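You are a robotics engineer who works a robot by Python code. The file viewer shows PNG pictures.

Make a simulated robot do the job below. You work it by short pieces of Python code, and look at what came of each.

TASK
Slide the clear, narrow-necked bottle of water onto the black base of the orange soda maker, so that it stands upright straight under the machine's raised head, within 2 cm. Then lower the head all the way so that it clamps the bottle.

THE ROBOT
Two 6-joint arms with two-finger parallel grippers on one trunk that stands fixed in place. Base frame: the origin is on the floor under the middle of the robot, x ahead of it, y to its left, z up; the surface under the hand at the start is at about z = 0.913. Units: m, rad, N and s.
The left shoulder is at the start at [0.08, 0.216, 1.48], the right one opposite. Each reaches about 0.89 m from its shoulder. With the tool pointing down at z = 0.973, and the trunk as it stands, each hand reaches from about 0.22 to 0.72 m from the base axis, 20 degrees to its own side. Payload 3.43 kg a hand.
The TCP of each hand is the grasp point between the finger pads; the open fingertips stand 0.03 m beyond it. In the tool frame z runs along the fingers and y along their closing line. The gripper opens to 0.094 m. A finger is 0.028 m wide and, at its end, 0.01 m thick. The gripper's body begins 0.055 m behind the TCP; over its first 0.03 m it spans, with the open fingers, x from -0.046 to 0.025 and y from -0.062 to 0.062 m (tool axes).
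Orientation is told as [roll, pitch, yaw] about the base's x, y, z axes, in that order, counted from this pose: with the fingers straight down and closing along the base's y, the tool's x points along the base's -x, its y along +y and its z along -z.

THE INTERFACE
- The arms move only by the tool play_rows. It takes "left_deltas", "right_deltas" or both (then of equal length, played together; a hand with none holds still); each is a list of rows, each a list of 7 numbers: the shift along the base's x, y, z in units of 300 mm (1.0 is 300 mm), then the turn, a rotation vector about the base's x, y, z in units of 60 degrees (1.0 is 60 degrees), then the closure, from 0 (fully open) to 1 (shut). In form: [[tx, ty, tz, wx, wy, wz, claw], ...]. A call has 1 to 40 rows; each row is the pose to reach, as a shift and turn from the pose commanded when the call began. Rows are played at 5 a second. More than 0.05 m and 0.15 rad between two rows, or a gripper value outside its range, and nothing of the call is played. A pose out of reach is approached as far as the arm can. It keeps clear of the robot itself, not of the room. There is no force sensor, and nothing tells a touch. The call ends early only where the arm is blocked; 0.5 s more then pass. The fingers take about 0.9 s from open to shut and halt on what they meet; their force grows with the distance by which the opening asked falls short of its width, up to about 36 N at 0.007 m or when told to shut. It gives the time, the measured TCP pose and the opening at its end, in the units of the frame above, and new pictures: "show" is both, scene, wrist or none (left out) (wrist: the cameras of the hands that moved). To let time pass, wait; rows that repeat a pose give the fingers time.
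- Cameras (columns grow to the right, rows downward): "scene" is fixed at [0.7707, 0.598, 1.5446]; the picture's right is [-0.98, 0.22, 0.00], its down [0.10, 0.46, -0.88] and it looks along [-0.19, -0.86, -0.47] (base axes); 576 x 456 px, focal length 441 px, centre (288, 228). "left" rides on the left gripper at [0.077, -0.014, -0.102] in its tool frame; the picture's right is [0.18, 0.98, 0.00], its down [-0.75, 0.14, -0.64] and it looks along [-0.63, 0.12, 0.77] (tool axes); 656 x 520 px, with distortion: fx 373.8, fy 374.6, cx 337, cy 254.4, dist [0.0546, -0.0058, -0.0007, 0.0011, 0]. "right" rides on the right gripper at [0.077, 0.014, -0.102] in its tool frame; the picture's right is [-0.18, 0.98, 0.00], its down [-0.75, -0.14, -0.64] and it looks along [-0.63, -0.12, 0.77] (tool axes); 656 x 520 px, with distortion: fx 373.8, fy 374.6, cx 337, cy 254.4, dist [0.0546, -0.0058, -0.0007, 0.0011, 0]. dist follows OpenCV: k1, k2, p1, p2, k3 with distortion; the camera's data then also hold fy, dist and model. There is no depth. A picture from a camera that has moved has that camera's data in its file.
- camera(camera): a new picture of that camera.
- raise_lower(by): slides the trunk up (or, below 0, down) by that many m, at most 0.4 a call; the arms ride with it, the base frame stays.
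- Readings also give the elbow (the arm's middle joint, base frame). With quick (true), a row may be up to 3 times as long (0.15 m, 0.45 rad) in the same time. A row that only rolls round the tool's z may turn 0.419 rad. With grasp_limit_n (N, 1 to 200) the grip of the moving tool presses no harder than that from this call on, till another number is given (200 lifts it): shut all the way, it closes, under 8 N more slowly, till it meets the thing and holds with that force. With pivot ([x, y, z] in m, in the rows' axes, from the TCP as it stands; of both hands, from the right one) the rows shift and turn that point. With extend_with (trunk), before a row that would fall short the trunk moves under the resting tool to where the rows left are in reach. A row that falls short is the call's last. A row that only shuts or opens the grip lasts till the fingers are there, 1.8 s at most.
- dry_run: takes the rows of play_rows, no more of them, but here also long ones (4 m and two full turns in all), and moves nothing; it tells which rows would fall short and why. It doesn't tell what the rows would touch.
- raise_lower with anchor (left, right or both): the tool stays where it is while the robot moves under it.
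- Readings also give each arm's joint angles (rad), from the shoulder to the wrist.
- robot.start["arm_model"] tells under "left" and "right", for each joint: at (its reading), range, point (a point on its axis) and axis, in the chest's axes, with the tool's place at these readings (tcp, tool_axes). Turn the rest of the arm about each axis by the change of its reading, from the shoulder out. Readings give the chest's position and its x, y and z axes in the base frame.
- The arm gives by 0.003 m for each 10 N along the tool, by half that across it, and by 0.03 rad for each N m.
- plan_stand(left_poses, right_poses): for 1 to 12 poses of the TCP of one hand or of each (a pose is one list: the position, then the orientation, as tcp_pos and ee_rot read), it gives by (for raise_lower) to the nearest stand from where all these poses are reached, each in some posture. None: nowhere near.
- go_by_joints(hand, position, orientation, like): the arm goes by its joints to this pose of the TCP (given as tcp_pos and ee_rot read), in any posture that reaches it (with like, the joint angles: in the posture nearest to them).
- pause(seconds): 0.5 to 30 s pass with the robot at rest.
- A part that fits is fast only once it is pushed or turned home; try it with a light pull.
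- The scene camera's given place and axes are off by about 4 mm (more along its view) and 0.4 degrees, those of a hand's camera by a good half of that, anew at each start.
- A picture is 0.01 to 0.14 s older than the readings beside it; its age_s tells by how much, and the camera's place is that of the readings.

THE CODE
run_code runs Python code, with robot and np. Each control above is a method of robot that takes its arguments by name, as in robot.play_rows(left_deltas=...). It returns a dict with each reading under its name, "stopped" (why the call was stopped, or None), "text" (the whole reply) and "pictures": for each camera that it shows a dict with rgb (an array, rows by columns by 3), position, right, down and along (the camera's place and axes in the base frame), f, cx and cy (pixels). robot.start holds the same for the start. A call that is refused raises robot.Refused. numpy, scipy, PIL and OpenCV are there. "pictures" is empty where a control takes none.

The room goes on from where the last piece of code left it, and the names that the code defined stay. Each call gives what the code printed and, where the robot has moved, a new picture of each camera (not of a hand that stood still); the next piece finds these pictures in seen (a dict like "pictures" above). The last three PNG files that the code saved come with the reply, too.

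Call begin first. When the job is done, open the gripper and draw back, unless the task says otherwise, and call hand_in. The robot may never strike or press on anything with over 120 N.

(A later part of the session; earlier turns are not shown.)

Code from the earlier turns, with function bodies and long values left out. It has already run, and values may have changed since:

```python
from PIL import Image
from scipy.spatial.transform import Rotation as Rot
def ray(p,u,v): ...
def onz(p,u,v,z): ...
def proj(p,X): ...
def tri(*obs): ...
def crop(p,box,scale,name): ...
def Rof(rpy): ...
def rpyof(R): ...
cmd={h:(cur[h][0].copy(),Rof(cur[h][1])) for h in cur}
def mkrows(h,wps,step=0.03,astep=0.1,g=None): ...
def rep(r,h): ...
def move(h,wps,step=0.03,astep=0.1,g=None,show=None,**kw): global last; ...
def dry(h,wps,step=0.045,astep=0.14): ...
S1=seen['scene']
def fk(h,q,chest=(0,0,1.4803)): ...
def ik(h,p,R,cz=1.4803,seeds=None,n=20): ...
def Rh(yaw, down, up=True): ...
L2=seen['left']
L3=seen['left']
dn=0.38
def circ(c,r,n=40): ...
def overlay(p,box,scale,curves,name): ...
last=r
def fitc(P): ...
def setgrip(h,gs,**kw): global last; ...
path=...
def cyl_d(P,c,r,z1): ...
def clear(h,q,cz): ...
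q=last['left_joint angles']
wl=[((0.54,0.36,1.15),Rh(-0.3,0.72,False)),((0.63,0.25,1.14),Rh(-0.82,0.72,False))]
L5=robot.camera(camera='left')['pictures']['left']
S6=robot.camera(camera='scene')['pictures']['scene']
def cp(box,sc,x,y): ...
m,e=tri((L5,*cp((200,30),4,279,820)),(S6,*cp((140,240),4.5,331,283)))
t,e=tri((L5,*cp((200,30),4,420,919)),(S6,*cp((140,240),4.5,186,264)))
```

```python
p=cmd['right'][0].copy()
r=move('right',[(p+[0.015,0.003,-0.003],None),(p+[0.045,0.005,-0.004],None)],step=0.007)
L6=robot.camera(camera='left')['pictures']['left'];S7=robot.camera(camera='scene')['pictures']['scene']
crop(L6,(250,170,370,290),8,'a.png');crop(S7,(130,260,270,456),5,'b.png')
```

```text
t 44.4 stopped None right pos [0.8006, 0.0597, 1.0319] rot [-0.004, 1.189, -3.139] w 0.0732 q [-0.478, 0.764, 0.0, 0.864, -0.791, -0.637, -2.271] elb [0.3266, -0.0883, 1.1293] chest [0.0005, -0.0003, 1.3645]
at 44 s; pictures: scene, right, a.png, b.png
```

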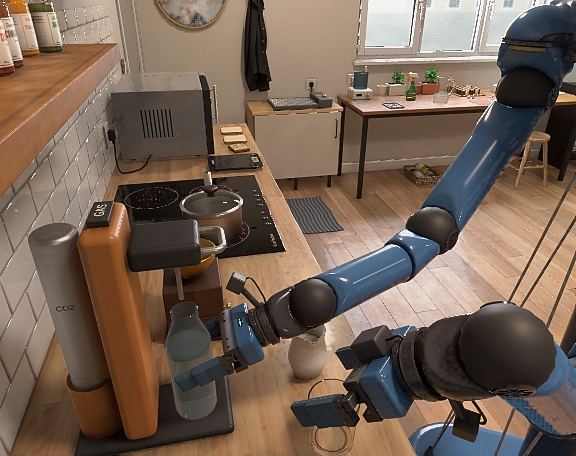

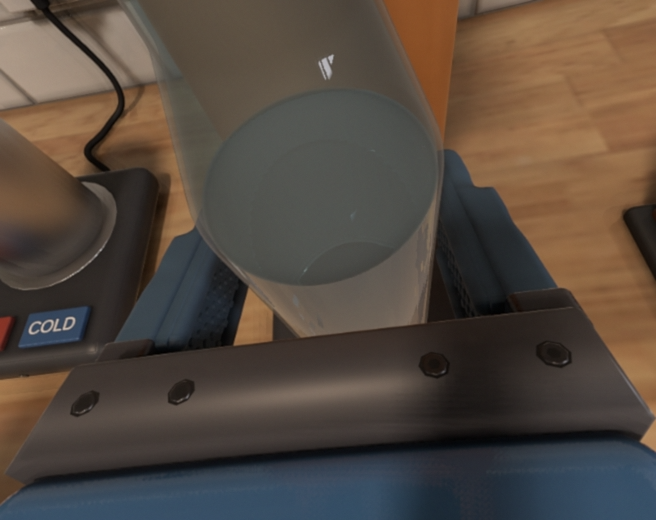

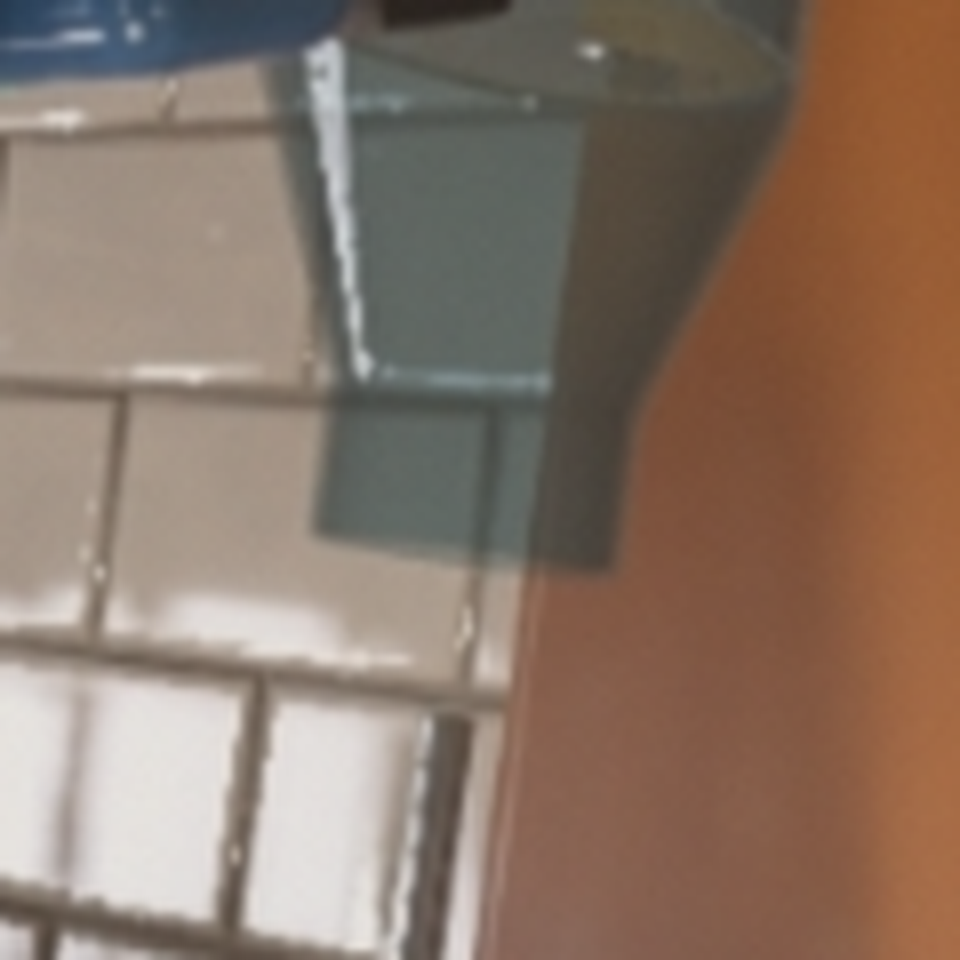

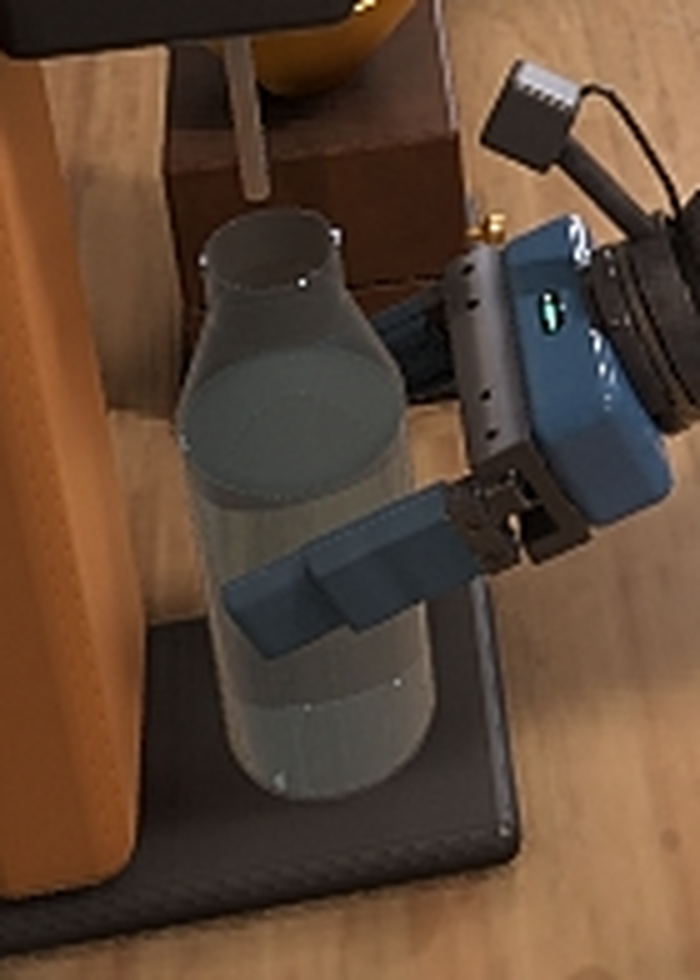

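```python
m,e=tri((L6,*cp((250,170),8,463,556)),(S7,*cp((130,260),5,270,250)));print('mouth',m,e)
t,e=tri((L6,*cp((250,170),8,447,715)),(S7,*cp((130,260),5,258,194)));print('tip',t,e)
print(t-m)
p=cmd['right'][0].copy()
r=move('right',[(p+[0,0,-0.0065],None)],step=0.002,show='both')
R5=r['pictures']['right']
L7=robot.camera(camera='left')['pictures']['left']
crop(L7,(250,170,370,290),8,'a.png')
```

```text
mouth [0.8088 0.0551 1.1276] [0.0027, 0.0027]
tip [0.81   0.055  1.1484] [0.0028, 0.0028]
[ 0.0013 -0.      0.0208]
t 45.3 stopped None right pos [0.8008, 0.0597, 1.0318] rot [-0.002, 1.198, -3.137] w 0.0732 q [-0.478, 0.77, 0.0, 0.843, -0.813, -0.623, -2.246] elb [0.3285, -0.0881, 1.1306] chest [-0.0005, -0.0, 1.3651]
at 45 s; pictures: scene, a.png
```

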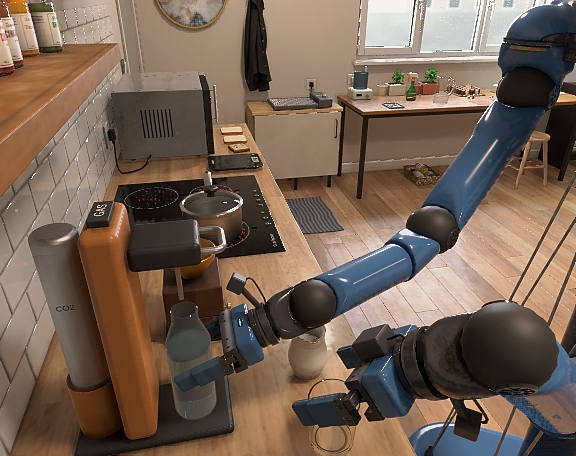

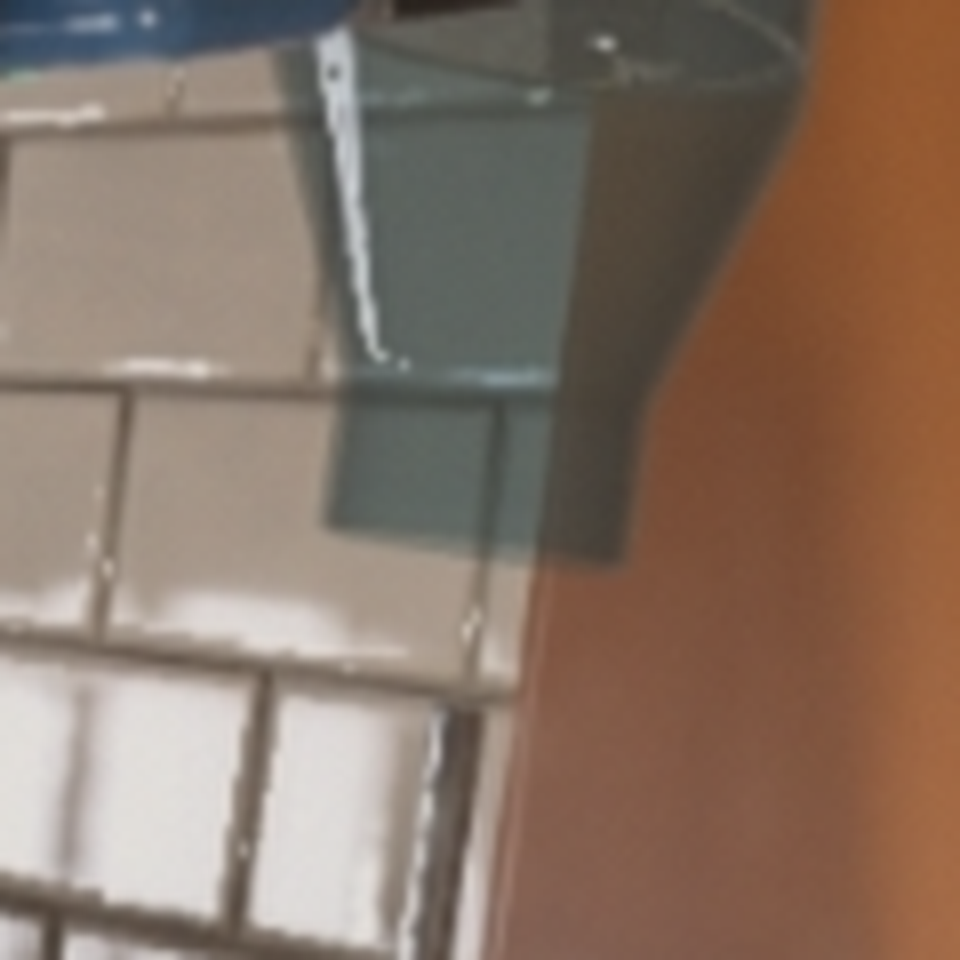

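```python
r=move('right',[(p+[0,0,-0.002],None)],step=0.003)
r=setgrip('right',[0.3,0.2,0.1,0,0,0])
p=cmd['right'][0].copy()
r=move('right',[((0.76,0.060,1.046),None),((0.70,0.060,1.085),None),((0.66,0.05,1.12),None)],step=0.012)
L8=robot.camera(camera='left')['pictures']['left']
crop(L8,(230,0,420,290),3.5,'a.png')
```

```text
t 46.0 stopped None right pos [0.8007, 0.0597, 1.0318] rot [-0.001, 1.193, -3.137] w 0.0732 q [-0.478, 0.766, 0.0, 0.855, -0.803, -0.63, -2.258] elb [0.3313, -0.0895, 1.1263] chest [-0.0001, -0.0004, 1.3651]
t 48.6 stopped None right pos [0.8014, 0.0616, 1.0292] rot [-0.005, 1.19, 3.143] w 0.094 q [-0.478, 0.77, 0.0, 0.841, -0.805, -0.627, -2.251] elb [0.3288, -0.0885, 1.1312] chest [0.0, -0.0002, 1.3652]
t 52.1 stopped None right pos [0.6585, 0.0497, 1.1203] rot [-0.005, 1.186, -3.141] w 0.094 q [-0.597, 0.431, 0.0, 1.728, -0.611, -1.124, -2.601] elb [0.2333, -0.109, 1.0533] chest [-0.0001, -0.0002, 1.3652]
at 52 s; pictures: scene, right, a.png
```

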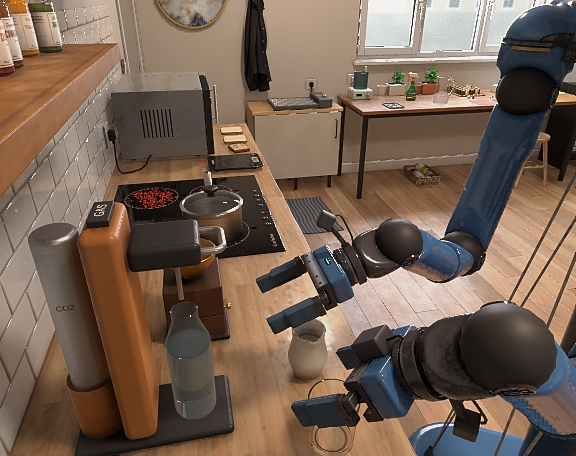

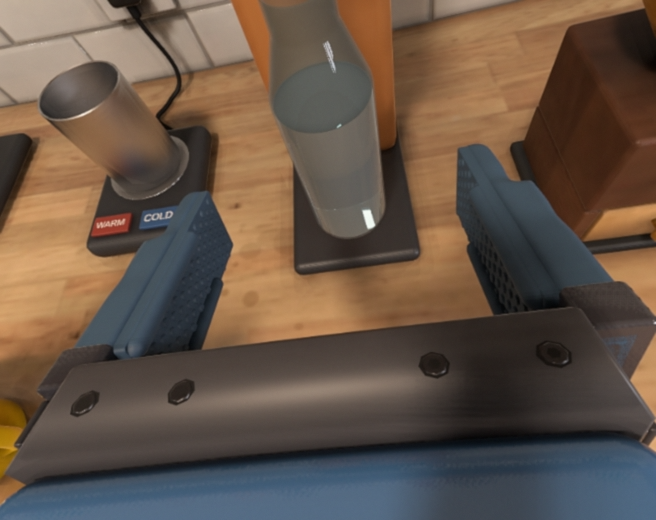

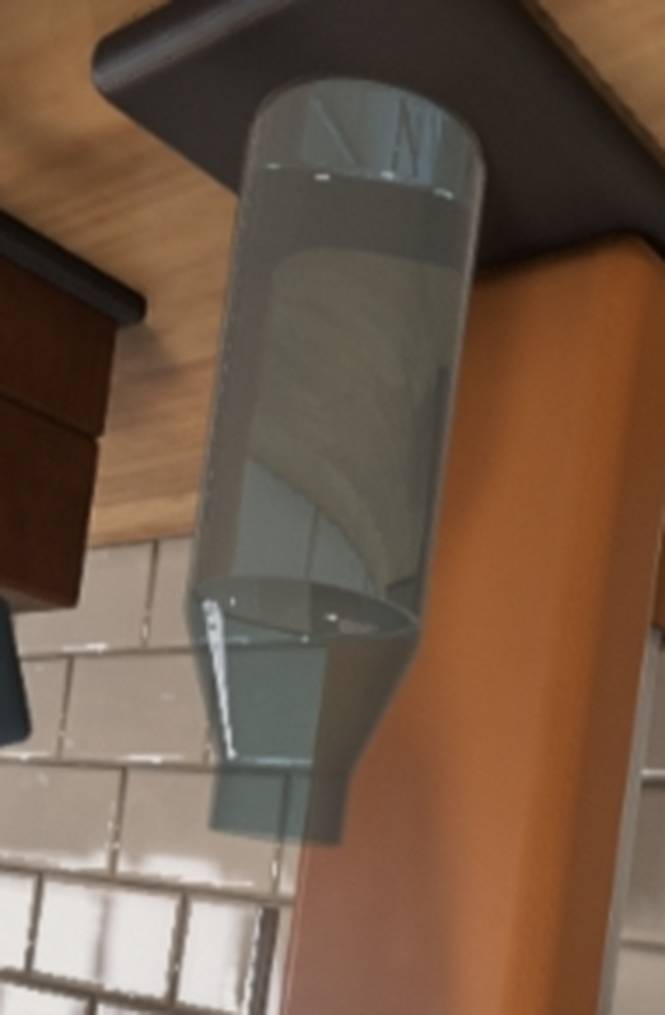

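```python
def Rroll(yaw,down,roll): return Rh(yaw,down)@Rot.from_rotvec([0,0,roll]).as_matrix()
q=last['right_joint angles']
for roll in (np.pi/2,-np.pi/2):
    R=Rroll(0,0.0,roll); print('roll',roll,'x',R[:,0])
    for p in [(0.64,0.058,1.243),(0.732,0.058,1.243),(0.732,0.058,1.14)]:
        o=ik('right',np.array(p),R,1.365,n=8)
        for qq in o:
            if qq[5]<0: print(p,qq,fk('right',qq,(0,0,1.365))[2][3],clear('right',qq,1.365))
```

```text
roll 1.5707963267948966 x [ 0. -1.  0.]
(0.64, 0.058, 1.243) [-0.6558  0.4475  0.      1.8695 -0.8477 -0.9498 -0.9878] [ 0.2303 -0.0996  1.0546] [np.float64(0.179), np.float64(0.181)]
(0.732, 0.058, 1.243) [-0.5486  0.6249  0.      1.5501 -0.8218 -0.7925 -0.924 ] [ 0.2861 -0.0893  1.093 ] [np.float64(0.15), np.float64(0.182)]
(0.732, 0.058, 1.14) [-0.5487  0.5212  0.      1.3882 -1.0728 -0.6355 -0.5941] [ 0.2609 -0.1047  1.0694] [np.float64(0.076), np.float64(0.079)]
roll -1.5707963267948966 x [0. 1. 0.]
at 52 s; pictures: none, as the robot has not moved
```

```python
Rv=Rroll(0,0.0,np.pi/2)
wps=[((0.63,0.03,1.20),Rh(0,0.25)),((0.63,0.05,1.243),Rv),((0.64,0.058,1.243),Rv)]
dry('right',wps)
r=move('right',wps,step=0.025,astep=0.12)
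```

```text
every row is in reach
t 56.2 stopped None right pos [0.6399, 0.0569, 1.2429] rot [-1.573, 0.0, 1.572] w 0.094 q [-0.654, 0.445, 0.0, 1.876, -0.843, -0.948, -0.993] elb [0.2301, -0.0998, 1.0553] chest [0.0009, 0.0007, 1.3664]
at 56 s; pictures: scene, right
```

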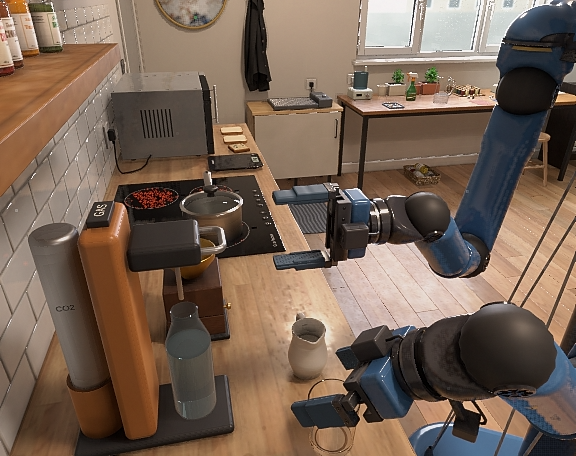

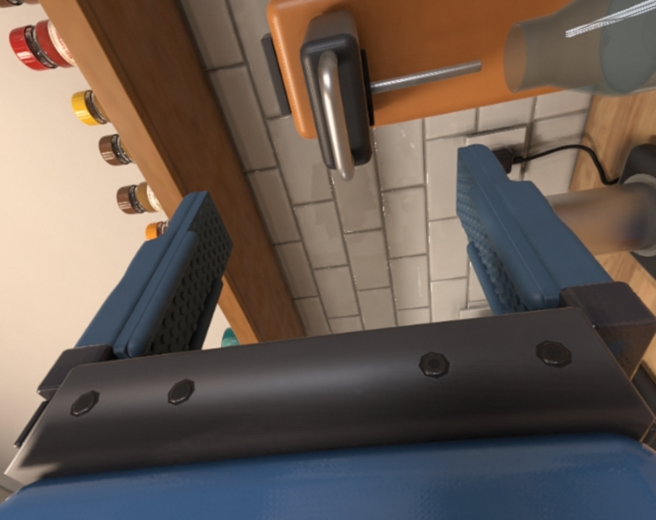

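```python
R6=seen['right']
print('tip',tri((R6,481,66),(L8,305.5,259.3),(L3,311.3,141.1)))
print('mouth',tri((R6,514,57),(L8,*cp((230,0),3.5,276,837))))
print('tip2',tri((R6,481,66),(L8,*cp((230,0),3.5,266,908))))
bar=[[0.7415,y,1.2434] for y in np.linspace(0.03,0.086,8)]
overlay(R6,(260,0,560,200),3.5,[bar,circ([.808,.058,1.128],.019)],'a.png')
overlay(seen['scene'],(170,205,250,275),10,[bar],'b.png')
```

```text
tip (array([0.8075, 0.0611, 1.1471]), [0.0034, 0.0007, 0.0034])
mouth (array([0.8081, 0.0622, 1.1272]), [0.0021, 0.0021])
tip2 (array([0.807, 0.063, 1.148]), [0.0017, 0.0017])
at 56 s; pictures: a.png, b.png
```

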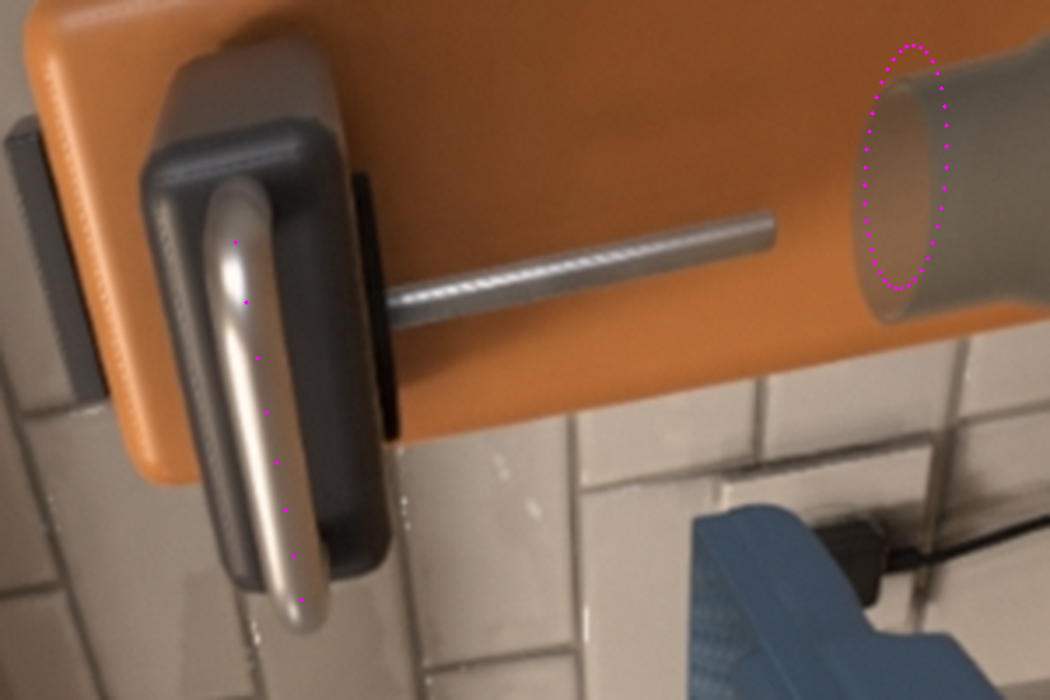

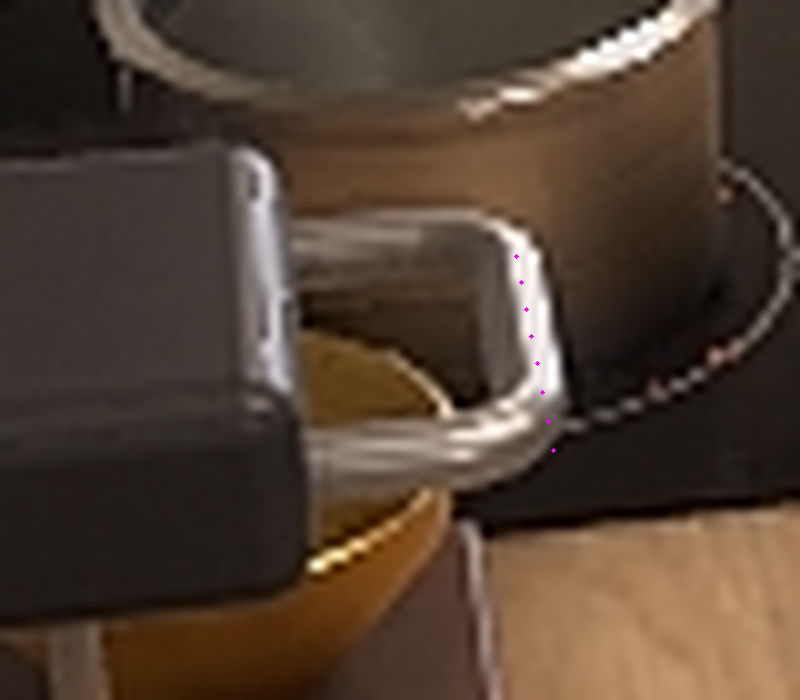

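```python
r=move('right',[((0.69,0.059,1.2434),Rv)],step=0.015,g=0.45)
r=move('right',[((0.732,0.059,1.2434),Rv)],step=0.009,show='both')
crop(r['pictures']['scene'],(150,180,310,300),6,'a.png')
```

```text
t 57.7 stopped None right pos [0.6891, 0.0564, 1.2433] rot [-1.574, 0.002, 1.574] w 0.0512 q [-0.593, 0.534, 0.0, 1.716, -0.82, -0.866, -0.965] elb [0.2553, -0.093, 1.0711] chest [-0.0011, 0.0007, 1.3647]
t 59.1 stopped None right pos [0.7312, 0.0596, 1.2424] rot [-1.573, 0.002, 1.574] w 0.0512 q [-0.552, 0.623, 0.0, 1.555, -0.822, -0.792, -0.927] elb [0.2866, -0.0905, 1.0911] chest [-0.0, 0.0001, 1.3653]
at 59 s; pictures: scene, right, a.png
```

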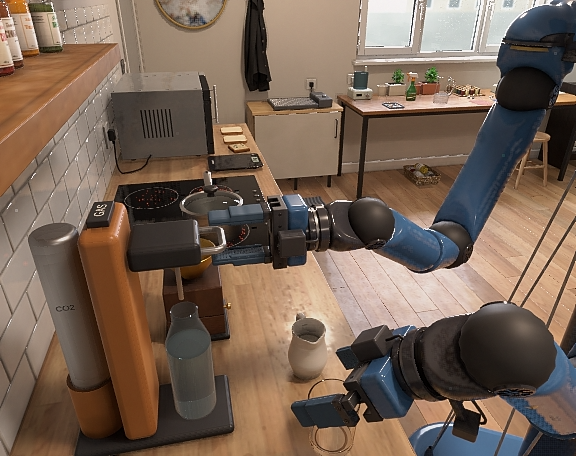

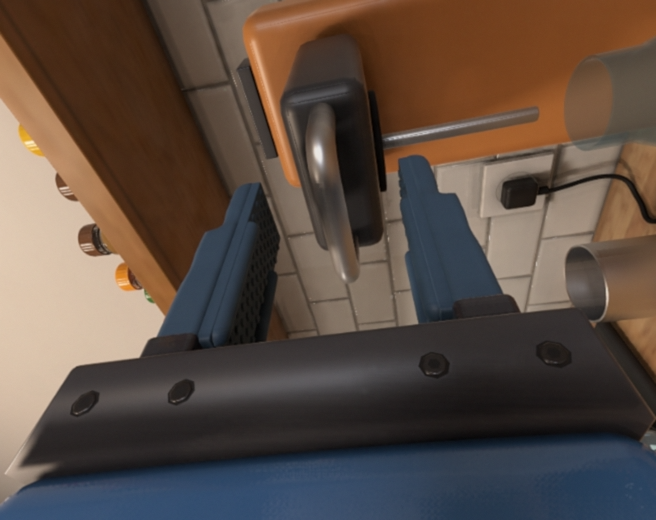

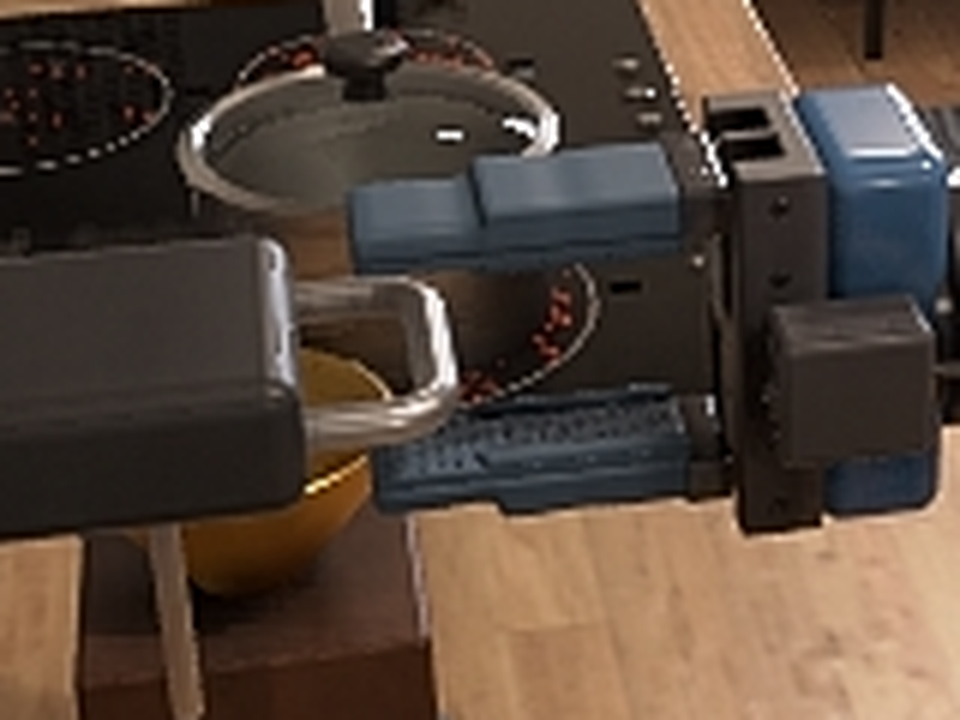

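```python
r=move('right',[((0.735,0.059,1.2434),Rv)],step=0.009)
r=setgrip('right',[0.6,0.75,0.85,1,1,1])
r=move('right',[((0.735,0.059,1.2134),Rv)],step=0.005)
L9=robot.camera(camera='left')['pictures']['left']
crop(L9,(230,150,400,320),5,'a.png')
```

```text
t 59.7 stopped None right pos [0.7344, 0.0585, 1.2434] rot [-1.573, 0.002, 1.574] w 0.0512 q [-0.548, 0.628, 0.0, 1.543, -0.822, -0.785, -0.923] elb [0.2867, -0.0902, 1.0928] chest [-0.0001, 0.0, 1.3653]
t 61.9 stopped None right pos [0.7342, 0.0581, 1.2416] rot [-1.572, 0.002, 1.574] w 0.0091 q [-0.546, 0.627, 0.0, 1.546, -0.817, -0.789, -0.929] elb [0.2868, -0.092, 1.095] chest [-0.0003, -0.0001, 1.3653]
t 63.8 stopped None right pos [0.7344, 0.0582, 1.2147] rot [-1.58, 0.001, 1.574] w 0.0091 q [-0.546, 0.595, 0.0, 1.51, -0.881, -0.737, -0.845] elb [0.2814, -0.092, 1.0832] chest [0.0003, 0.0008, 1.3646]
at 64 s; pictures: scene, right, a.png
```

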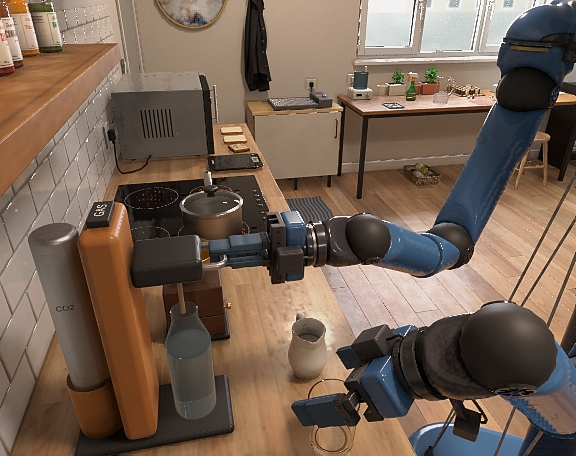

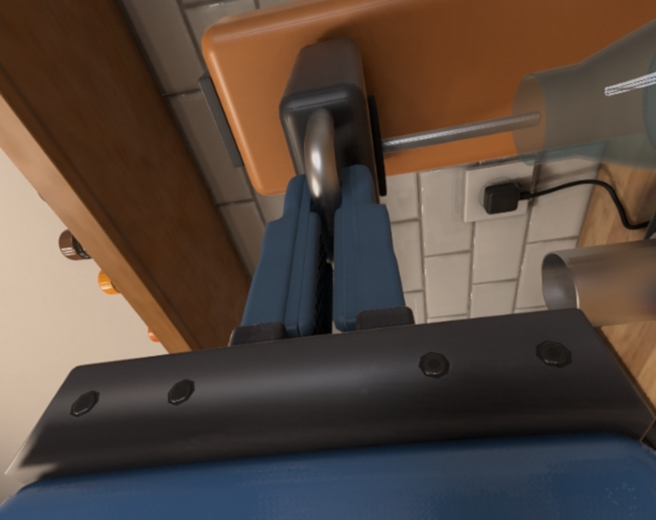

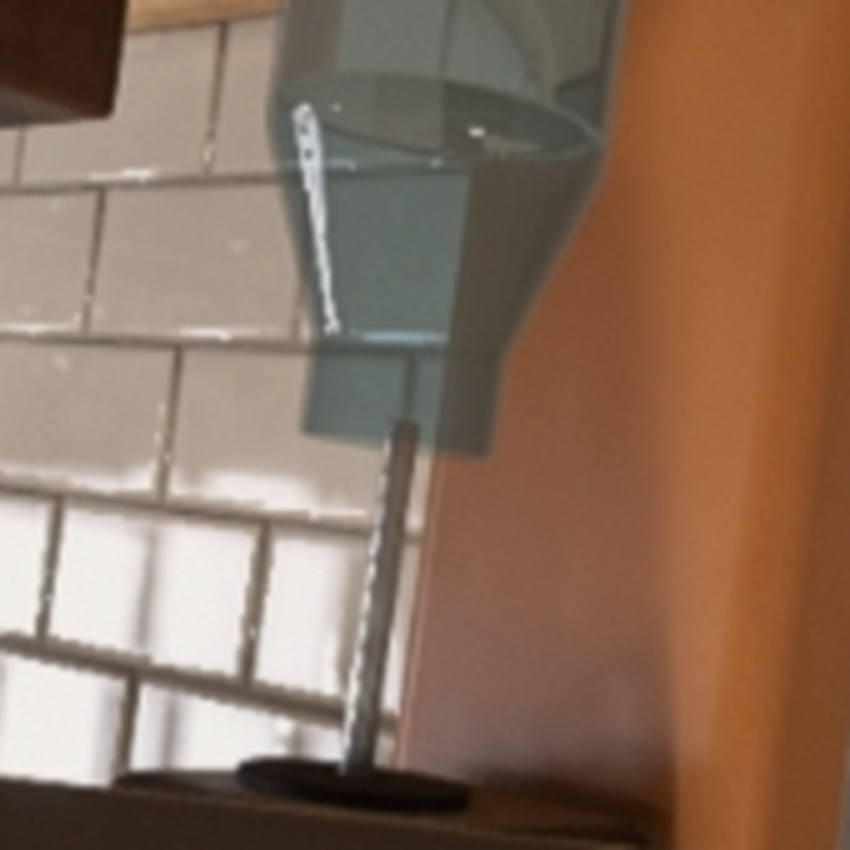

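```python
r=move('right',[((0.735,0.059,1.159),Rv)],step=0.006)
L10=robot.camera(camera='left')['pictures']['left']
crop(L10,(230,150,400,320),5,'a.png')
```

```text
t 66.1 stopped None right pos [0.7333, 0.0579, 1.161] rot [-1.577, 0.0, 1.573] w 0.0091 q [-0.546, 0.539, 0.0, 1.424, -1.018, -0.654, -0.667] elb [0.2651, -0.103, 1.0707] chest [0.0007, 0.001, 1.3646]
at 66 s; pictures: scene, right, a.png
```

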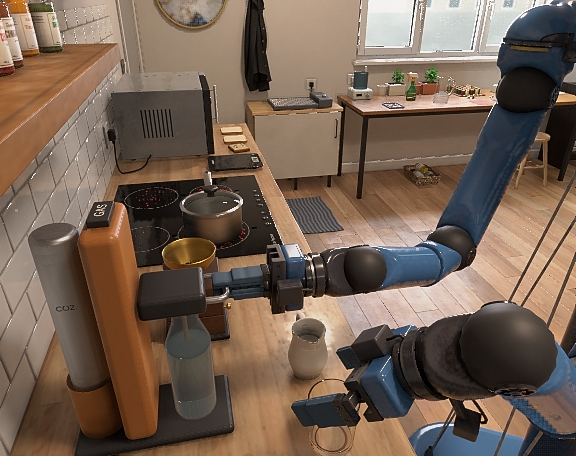

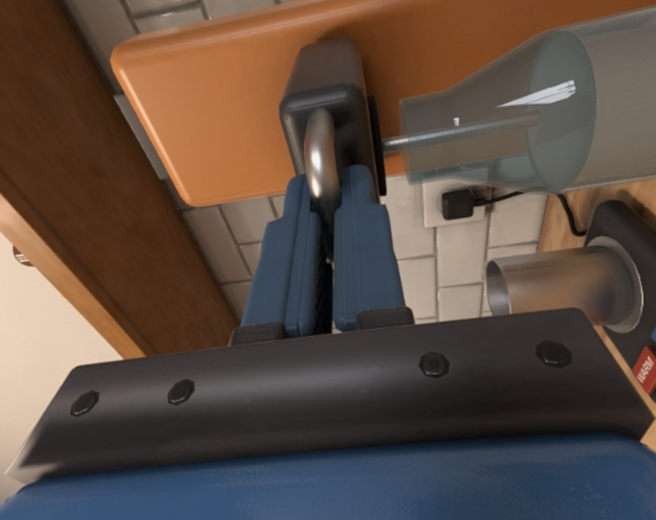

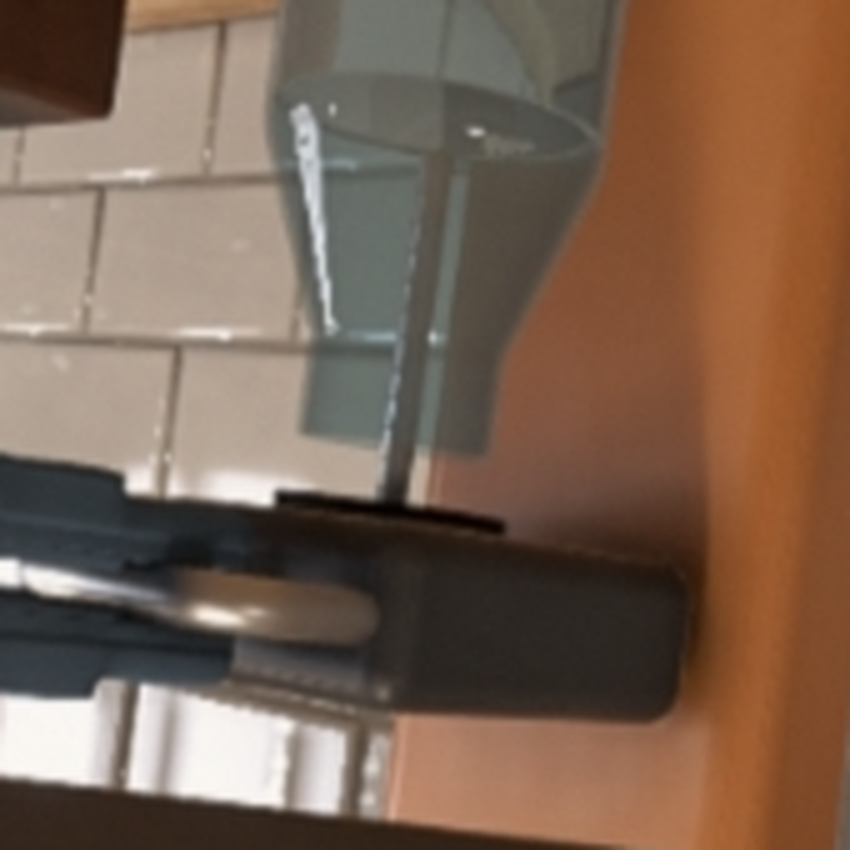

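```python
for z in (1.150,1.146,1.142,1.139):
    r=move('right',[((0.735,0.059,z),Rv)],step=0.003)
    lag=r['right_tcp_pos'][2]-z; print('lag',lag)
    if lag>0.007: break
L11=robot.camera(camera='left')['pictures']['left']
crop(L11,(230,150,400,320),5,'a.png')
```

```text
t 67.1 stopped None right pos [0.7337, 0.0591, 1.15] rot [-1.573, -0.001, 1.574] w 0.0091 q [-0.546, 0.531, 0.0, 1.407, -1.038, -0.644, -0.637] elb [0.2639, -0.1025, 1.0698] chest [-0.0003, -0.0008, 1.3643]
lag 0.0
t 67.7 stopped None right pos [0.7337, 0.0591, 1.1499] rot [-1.575, 0.001, 1.574] w 0.0091 q [-0.546, 0.532, 0.0, 1.4, -1.044, -0.641, -0.63] elb [0.2639, -0.1025, 1.0698] chest [-0.0004, 0.0, 1.3647]
lag 0.0039000000000000146
t 68.3 stopped None right pos [0.7337, 0.0591, 1.1498] rot [-1.581, 0.001, 1.574] w 0.0091 q [-0.546, 0.532, 0.0, 1.393, -1.061, -0.634, -0.611] elb [0.2651, -0.1035, 1.0685] chest [-0.0007, -0.0004, 1.3658]
lag 0.007800000000000029
at 68 s; pictures: scene, right, a.png
```

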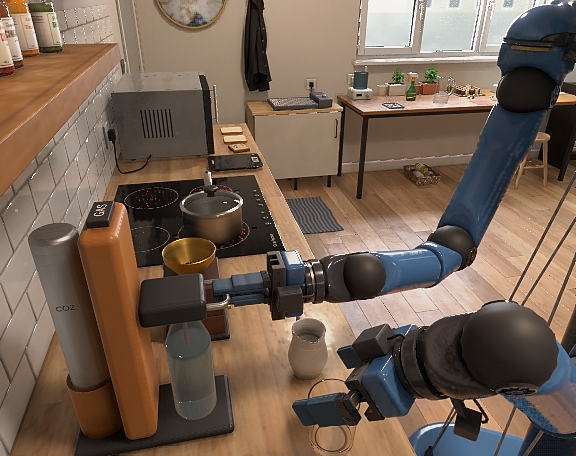

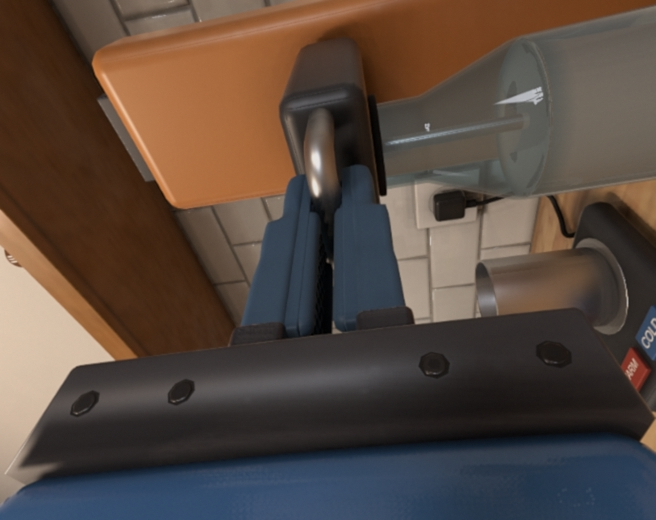

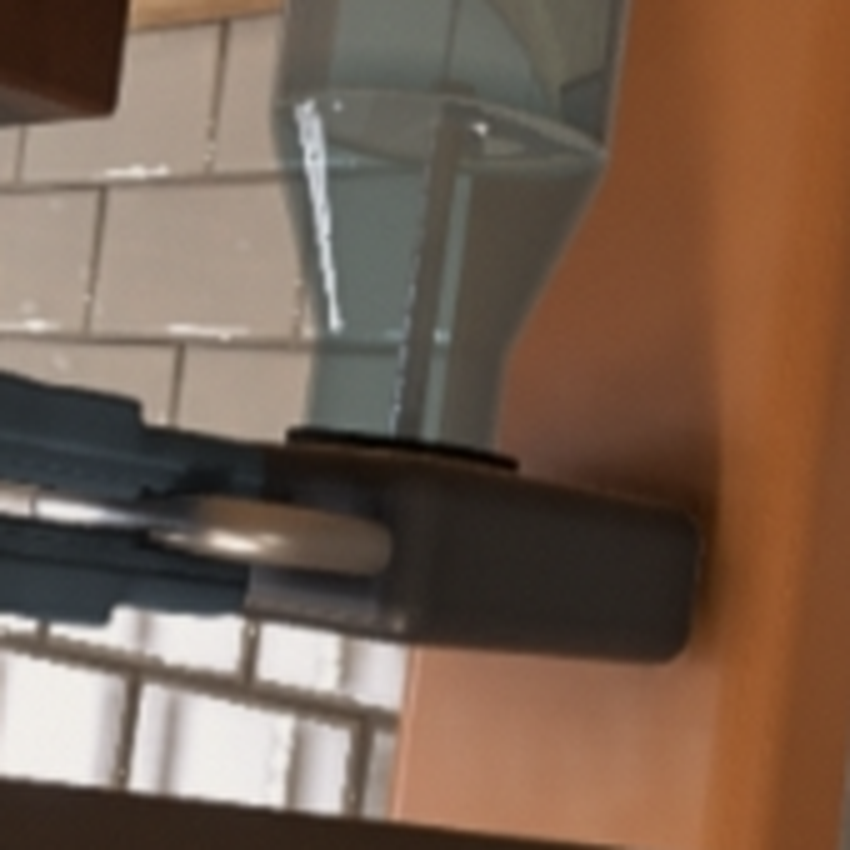

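```python
r=move('right',[((0.735,0.059,1.148),Rv)],step=0.003)
r=setgrip('right',[0.85,0.75,0.65,0.55,0.55,0.55])
r=move('right',[((0.68,0.059,1.149),Rv),((0.64,0.05,1.16),Rv)],step=0.012)
r=setgrip('right',[0.0])
robot.pause(seconds=3)
L12=robot.camera(camera='left')['pictures']['left']
crop(L12,(230,150,400,320),5,'a.png');crop(L12,(200,0,460,300),3,'b.png')
```

```text
t 69.1 stopped None right pos [0.7337, 0.0591, 1.1499] rot [-1.579, 0.001, 1.574] w 0.0091 q [-0.546, 0.531, 0.0, 1.4, -1.054, -0.637, -0.62] elb [0.2659, -0.1038, 1.0728] chest [-0.0002, -0.0003, 1.3634]
t 71.5 stopped None right pos [0.7347, 0.0582, 1.1474] rot [-1.571, -0.002, 1.572] w 0.0422 q [-0.546, 0.531, 0.0, 1.398, -1.045, -0.641, -0.625] elb [0.2659, -0.1038, 1.0728] chest [0.0007, -0.0008, 1.3651]
t 73.9 stopped None right pos [0.6392, 0.05, 1.1598] rot [-1.571, -0.002, 1.572] w 0.0422 q [-0.642, 0.316, 0.0, 1.782, -0.976, -0.805, -0.773] elb [0.1996, -0.1254, 1.0323] chest [0.0007, -0.0008, 1.3651]
t 75.0 stopped None right pos [0.6375, 0.0512, 1.16] rot [-1.571, -0.001, 1.572] w 0.0941 q [-0.642, 0.319, 0.0, 1.778, -0.976, -0.803, -0.771] elb [0.1978, -0.1261, 1.0295] chest [0.0006, -0.0008, 1.3651]
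at 78 s; pictures: scene, right, a.png, b.png
```

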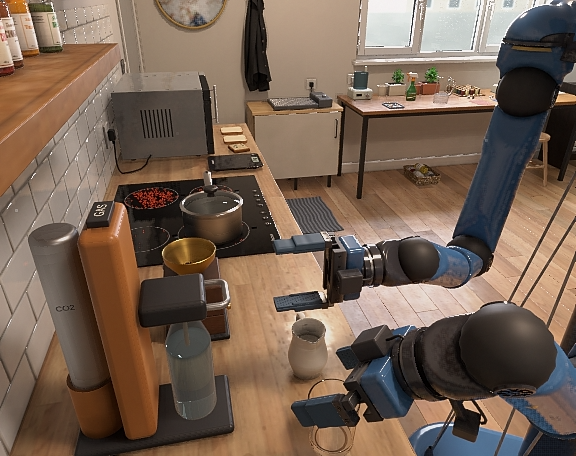

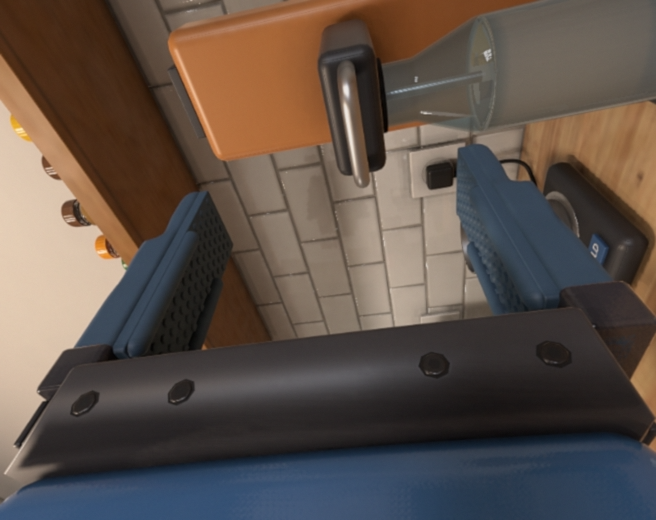

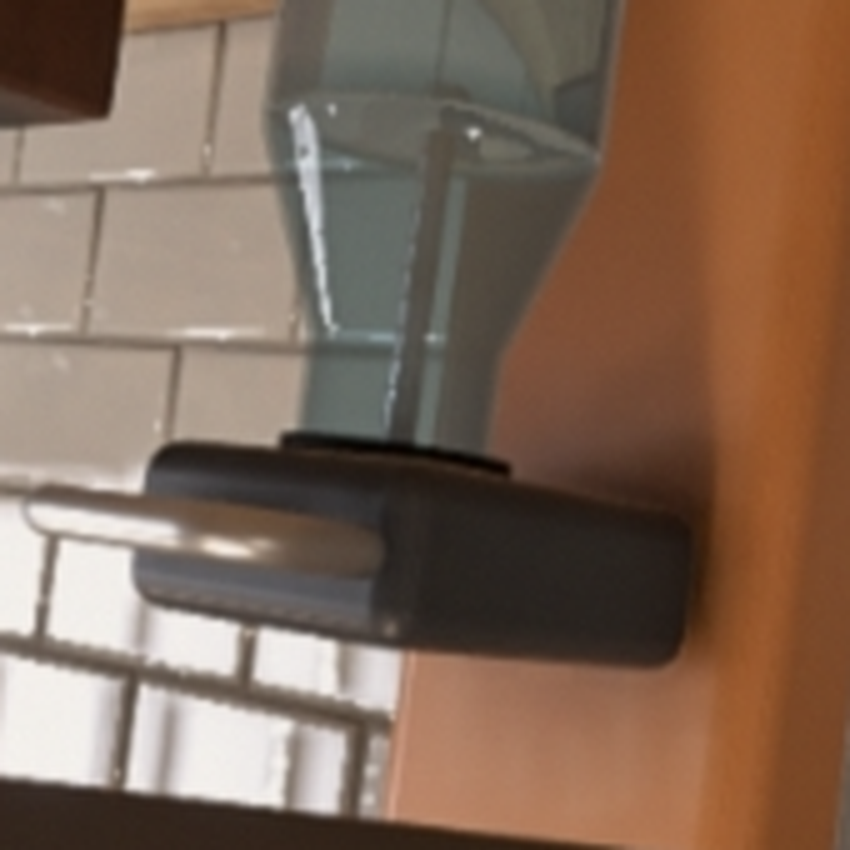

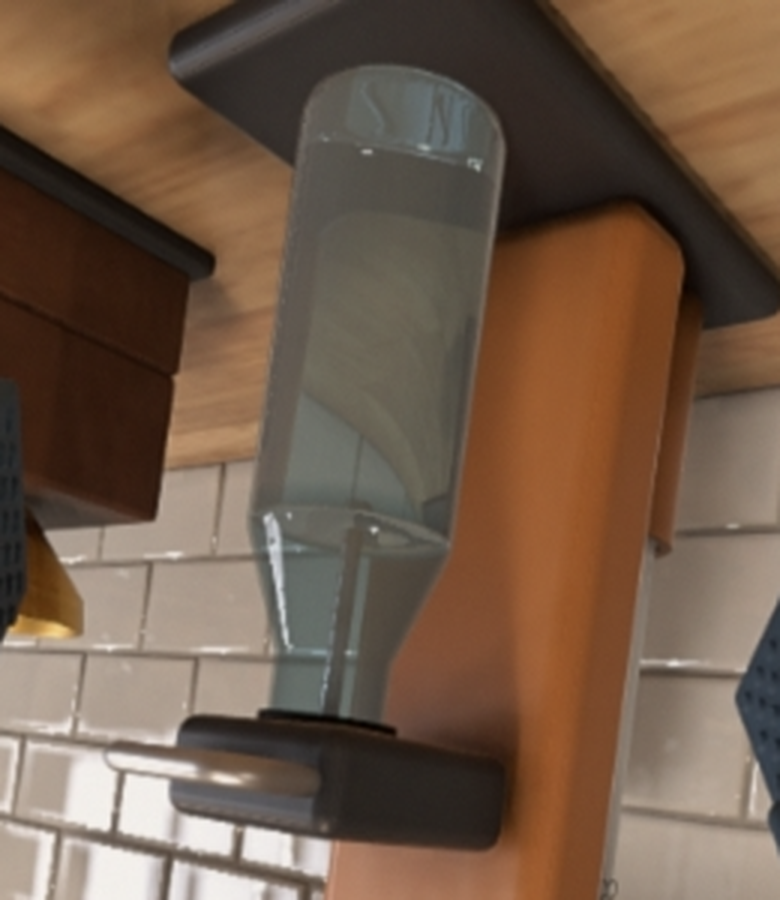

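```python
wl=[((0.54,0.36,1.15),Rh(-0.3,0.72,False)),((0.50,0.40,1.13),Rh(0,0.72,False))]
r=move('left',wl)
wr=[((0.56,-0.05,1.19),Rv)]
dry('right',wr); r=move('right',wr)
robot.pause(seconds=5)
S9=robot.camera(camera='scene')['pictures']['scene']
a=np.hstack([S1['rgb'][170:456,20:380],S9['rgb'][170:456,20:380]])
Image.fromarray(a).resize((a.shape[1]*2,a.shape[0]*2),Image.LANCZOS).save('cmp.png')
```

```text
t 81.0 stopped None left pos [0.501, 0.3985, 1.1301] rot [-0.005, -0.852, 0.0] w 0.0938 q [0.604, 0.229, 0.0, 2.332, 0.457, -1.782, -0.325] elb [0.1768, 0.2827, 1.0199] chest [0.0006, -0.0008, 1.3651]
every row is in reach
t 82.6 stopped None right pos [0.5582, -0.0506, 1.1908] rot [-1.571, -0.001, 1.572] w 0.0941 q [-0.539, 0.058, 0.0, 2.248, -0.724, -0.88, -1.056] elb [0.1275, -0.1875, 1.0077] chest [0.0009, -0.0005, 1.3651]
at 88 s; pictures: scene, right, left, cmp.png
```

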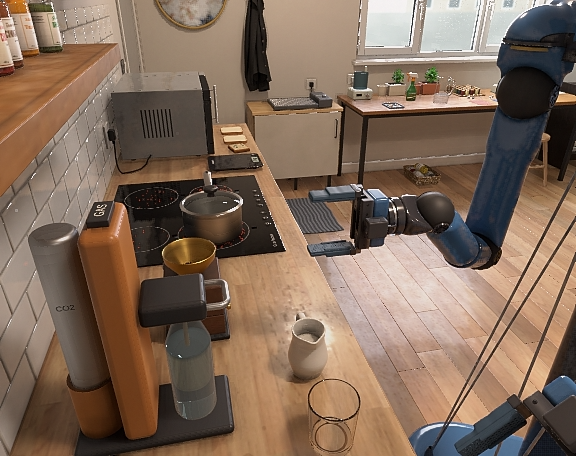

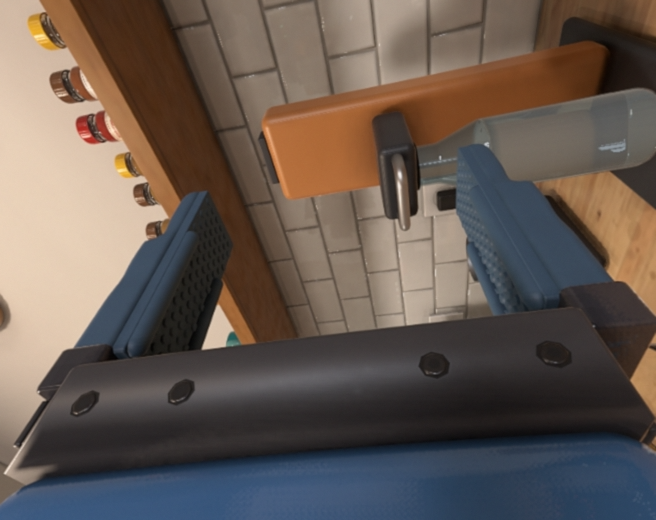

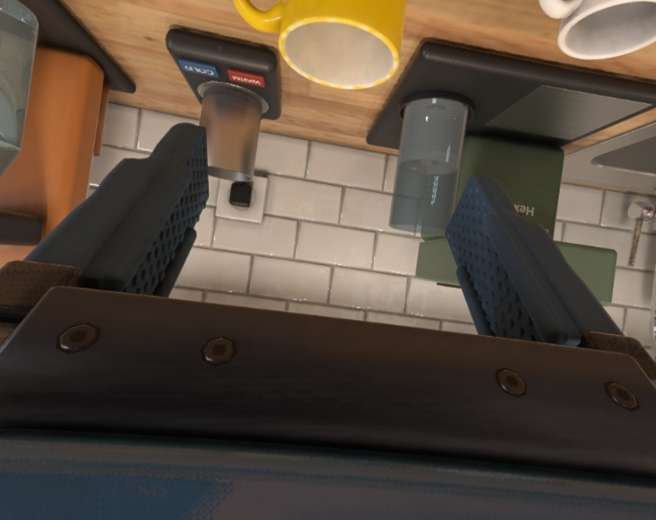

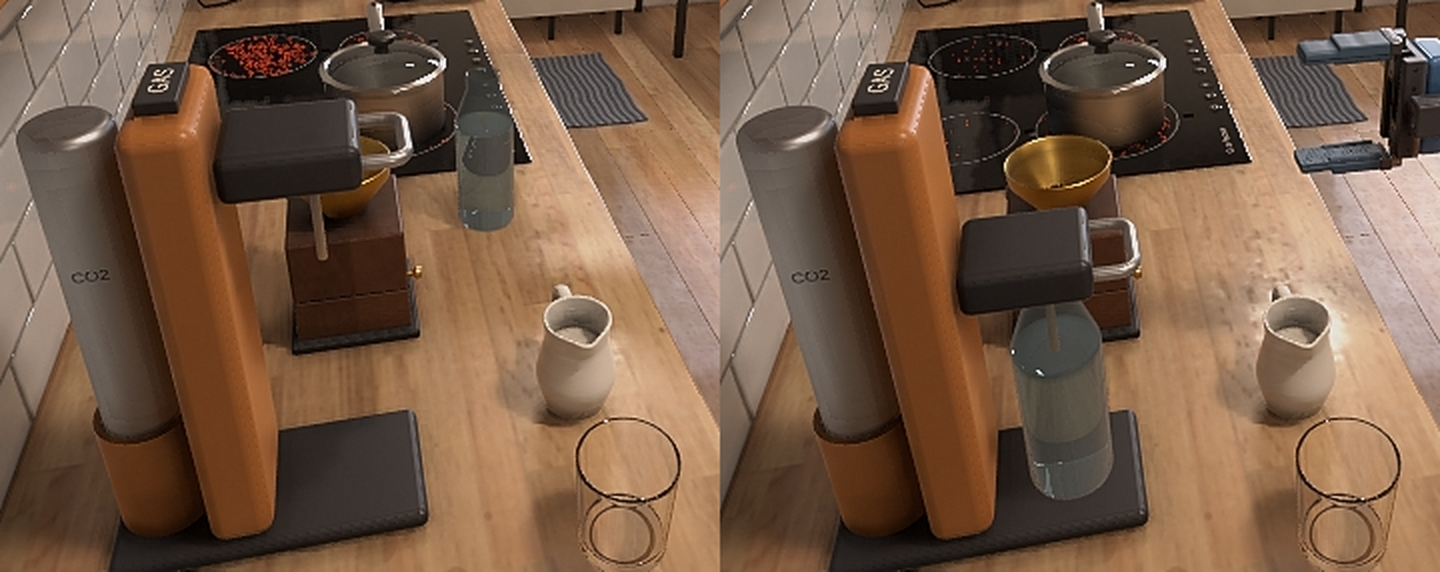

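Request:
hand_in()

```text
Handed in.
```

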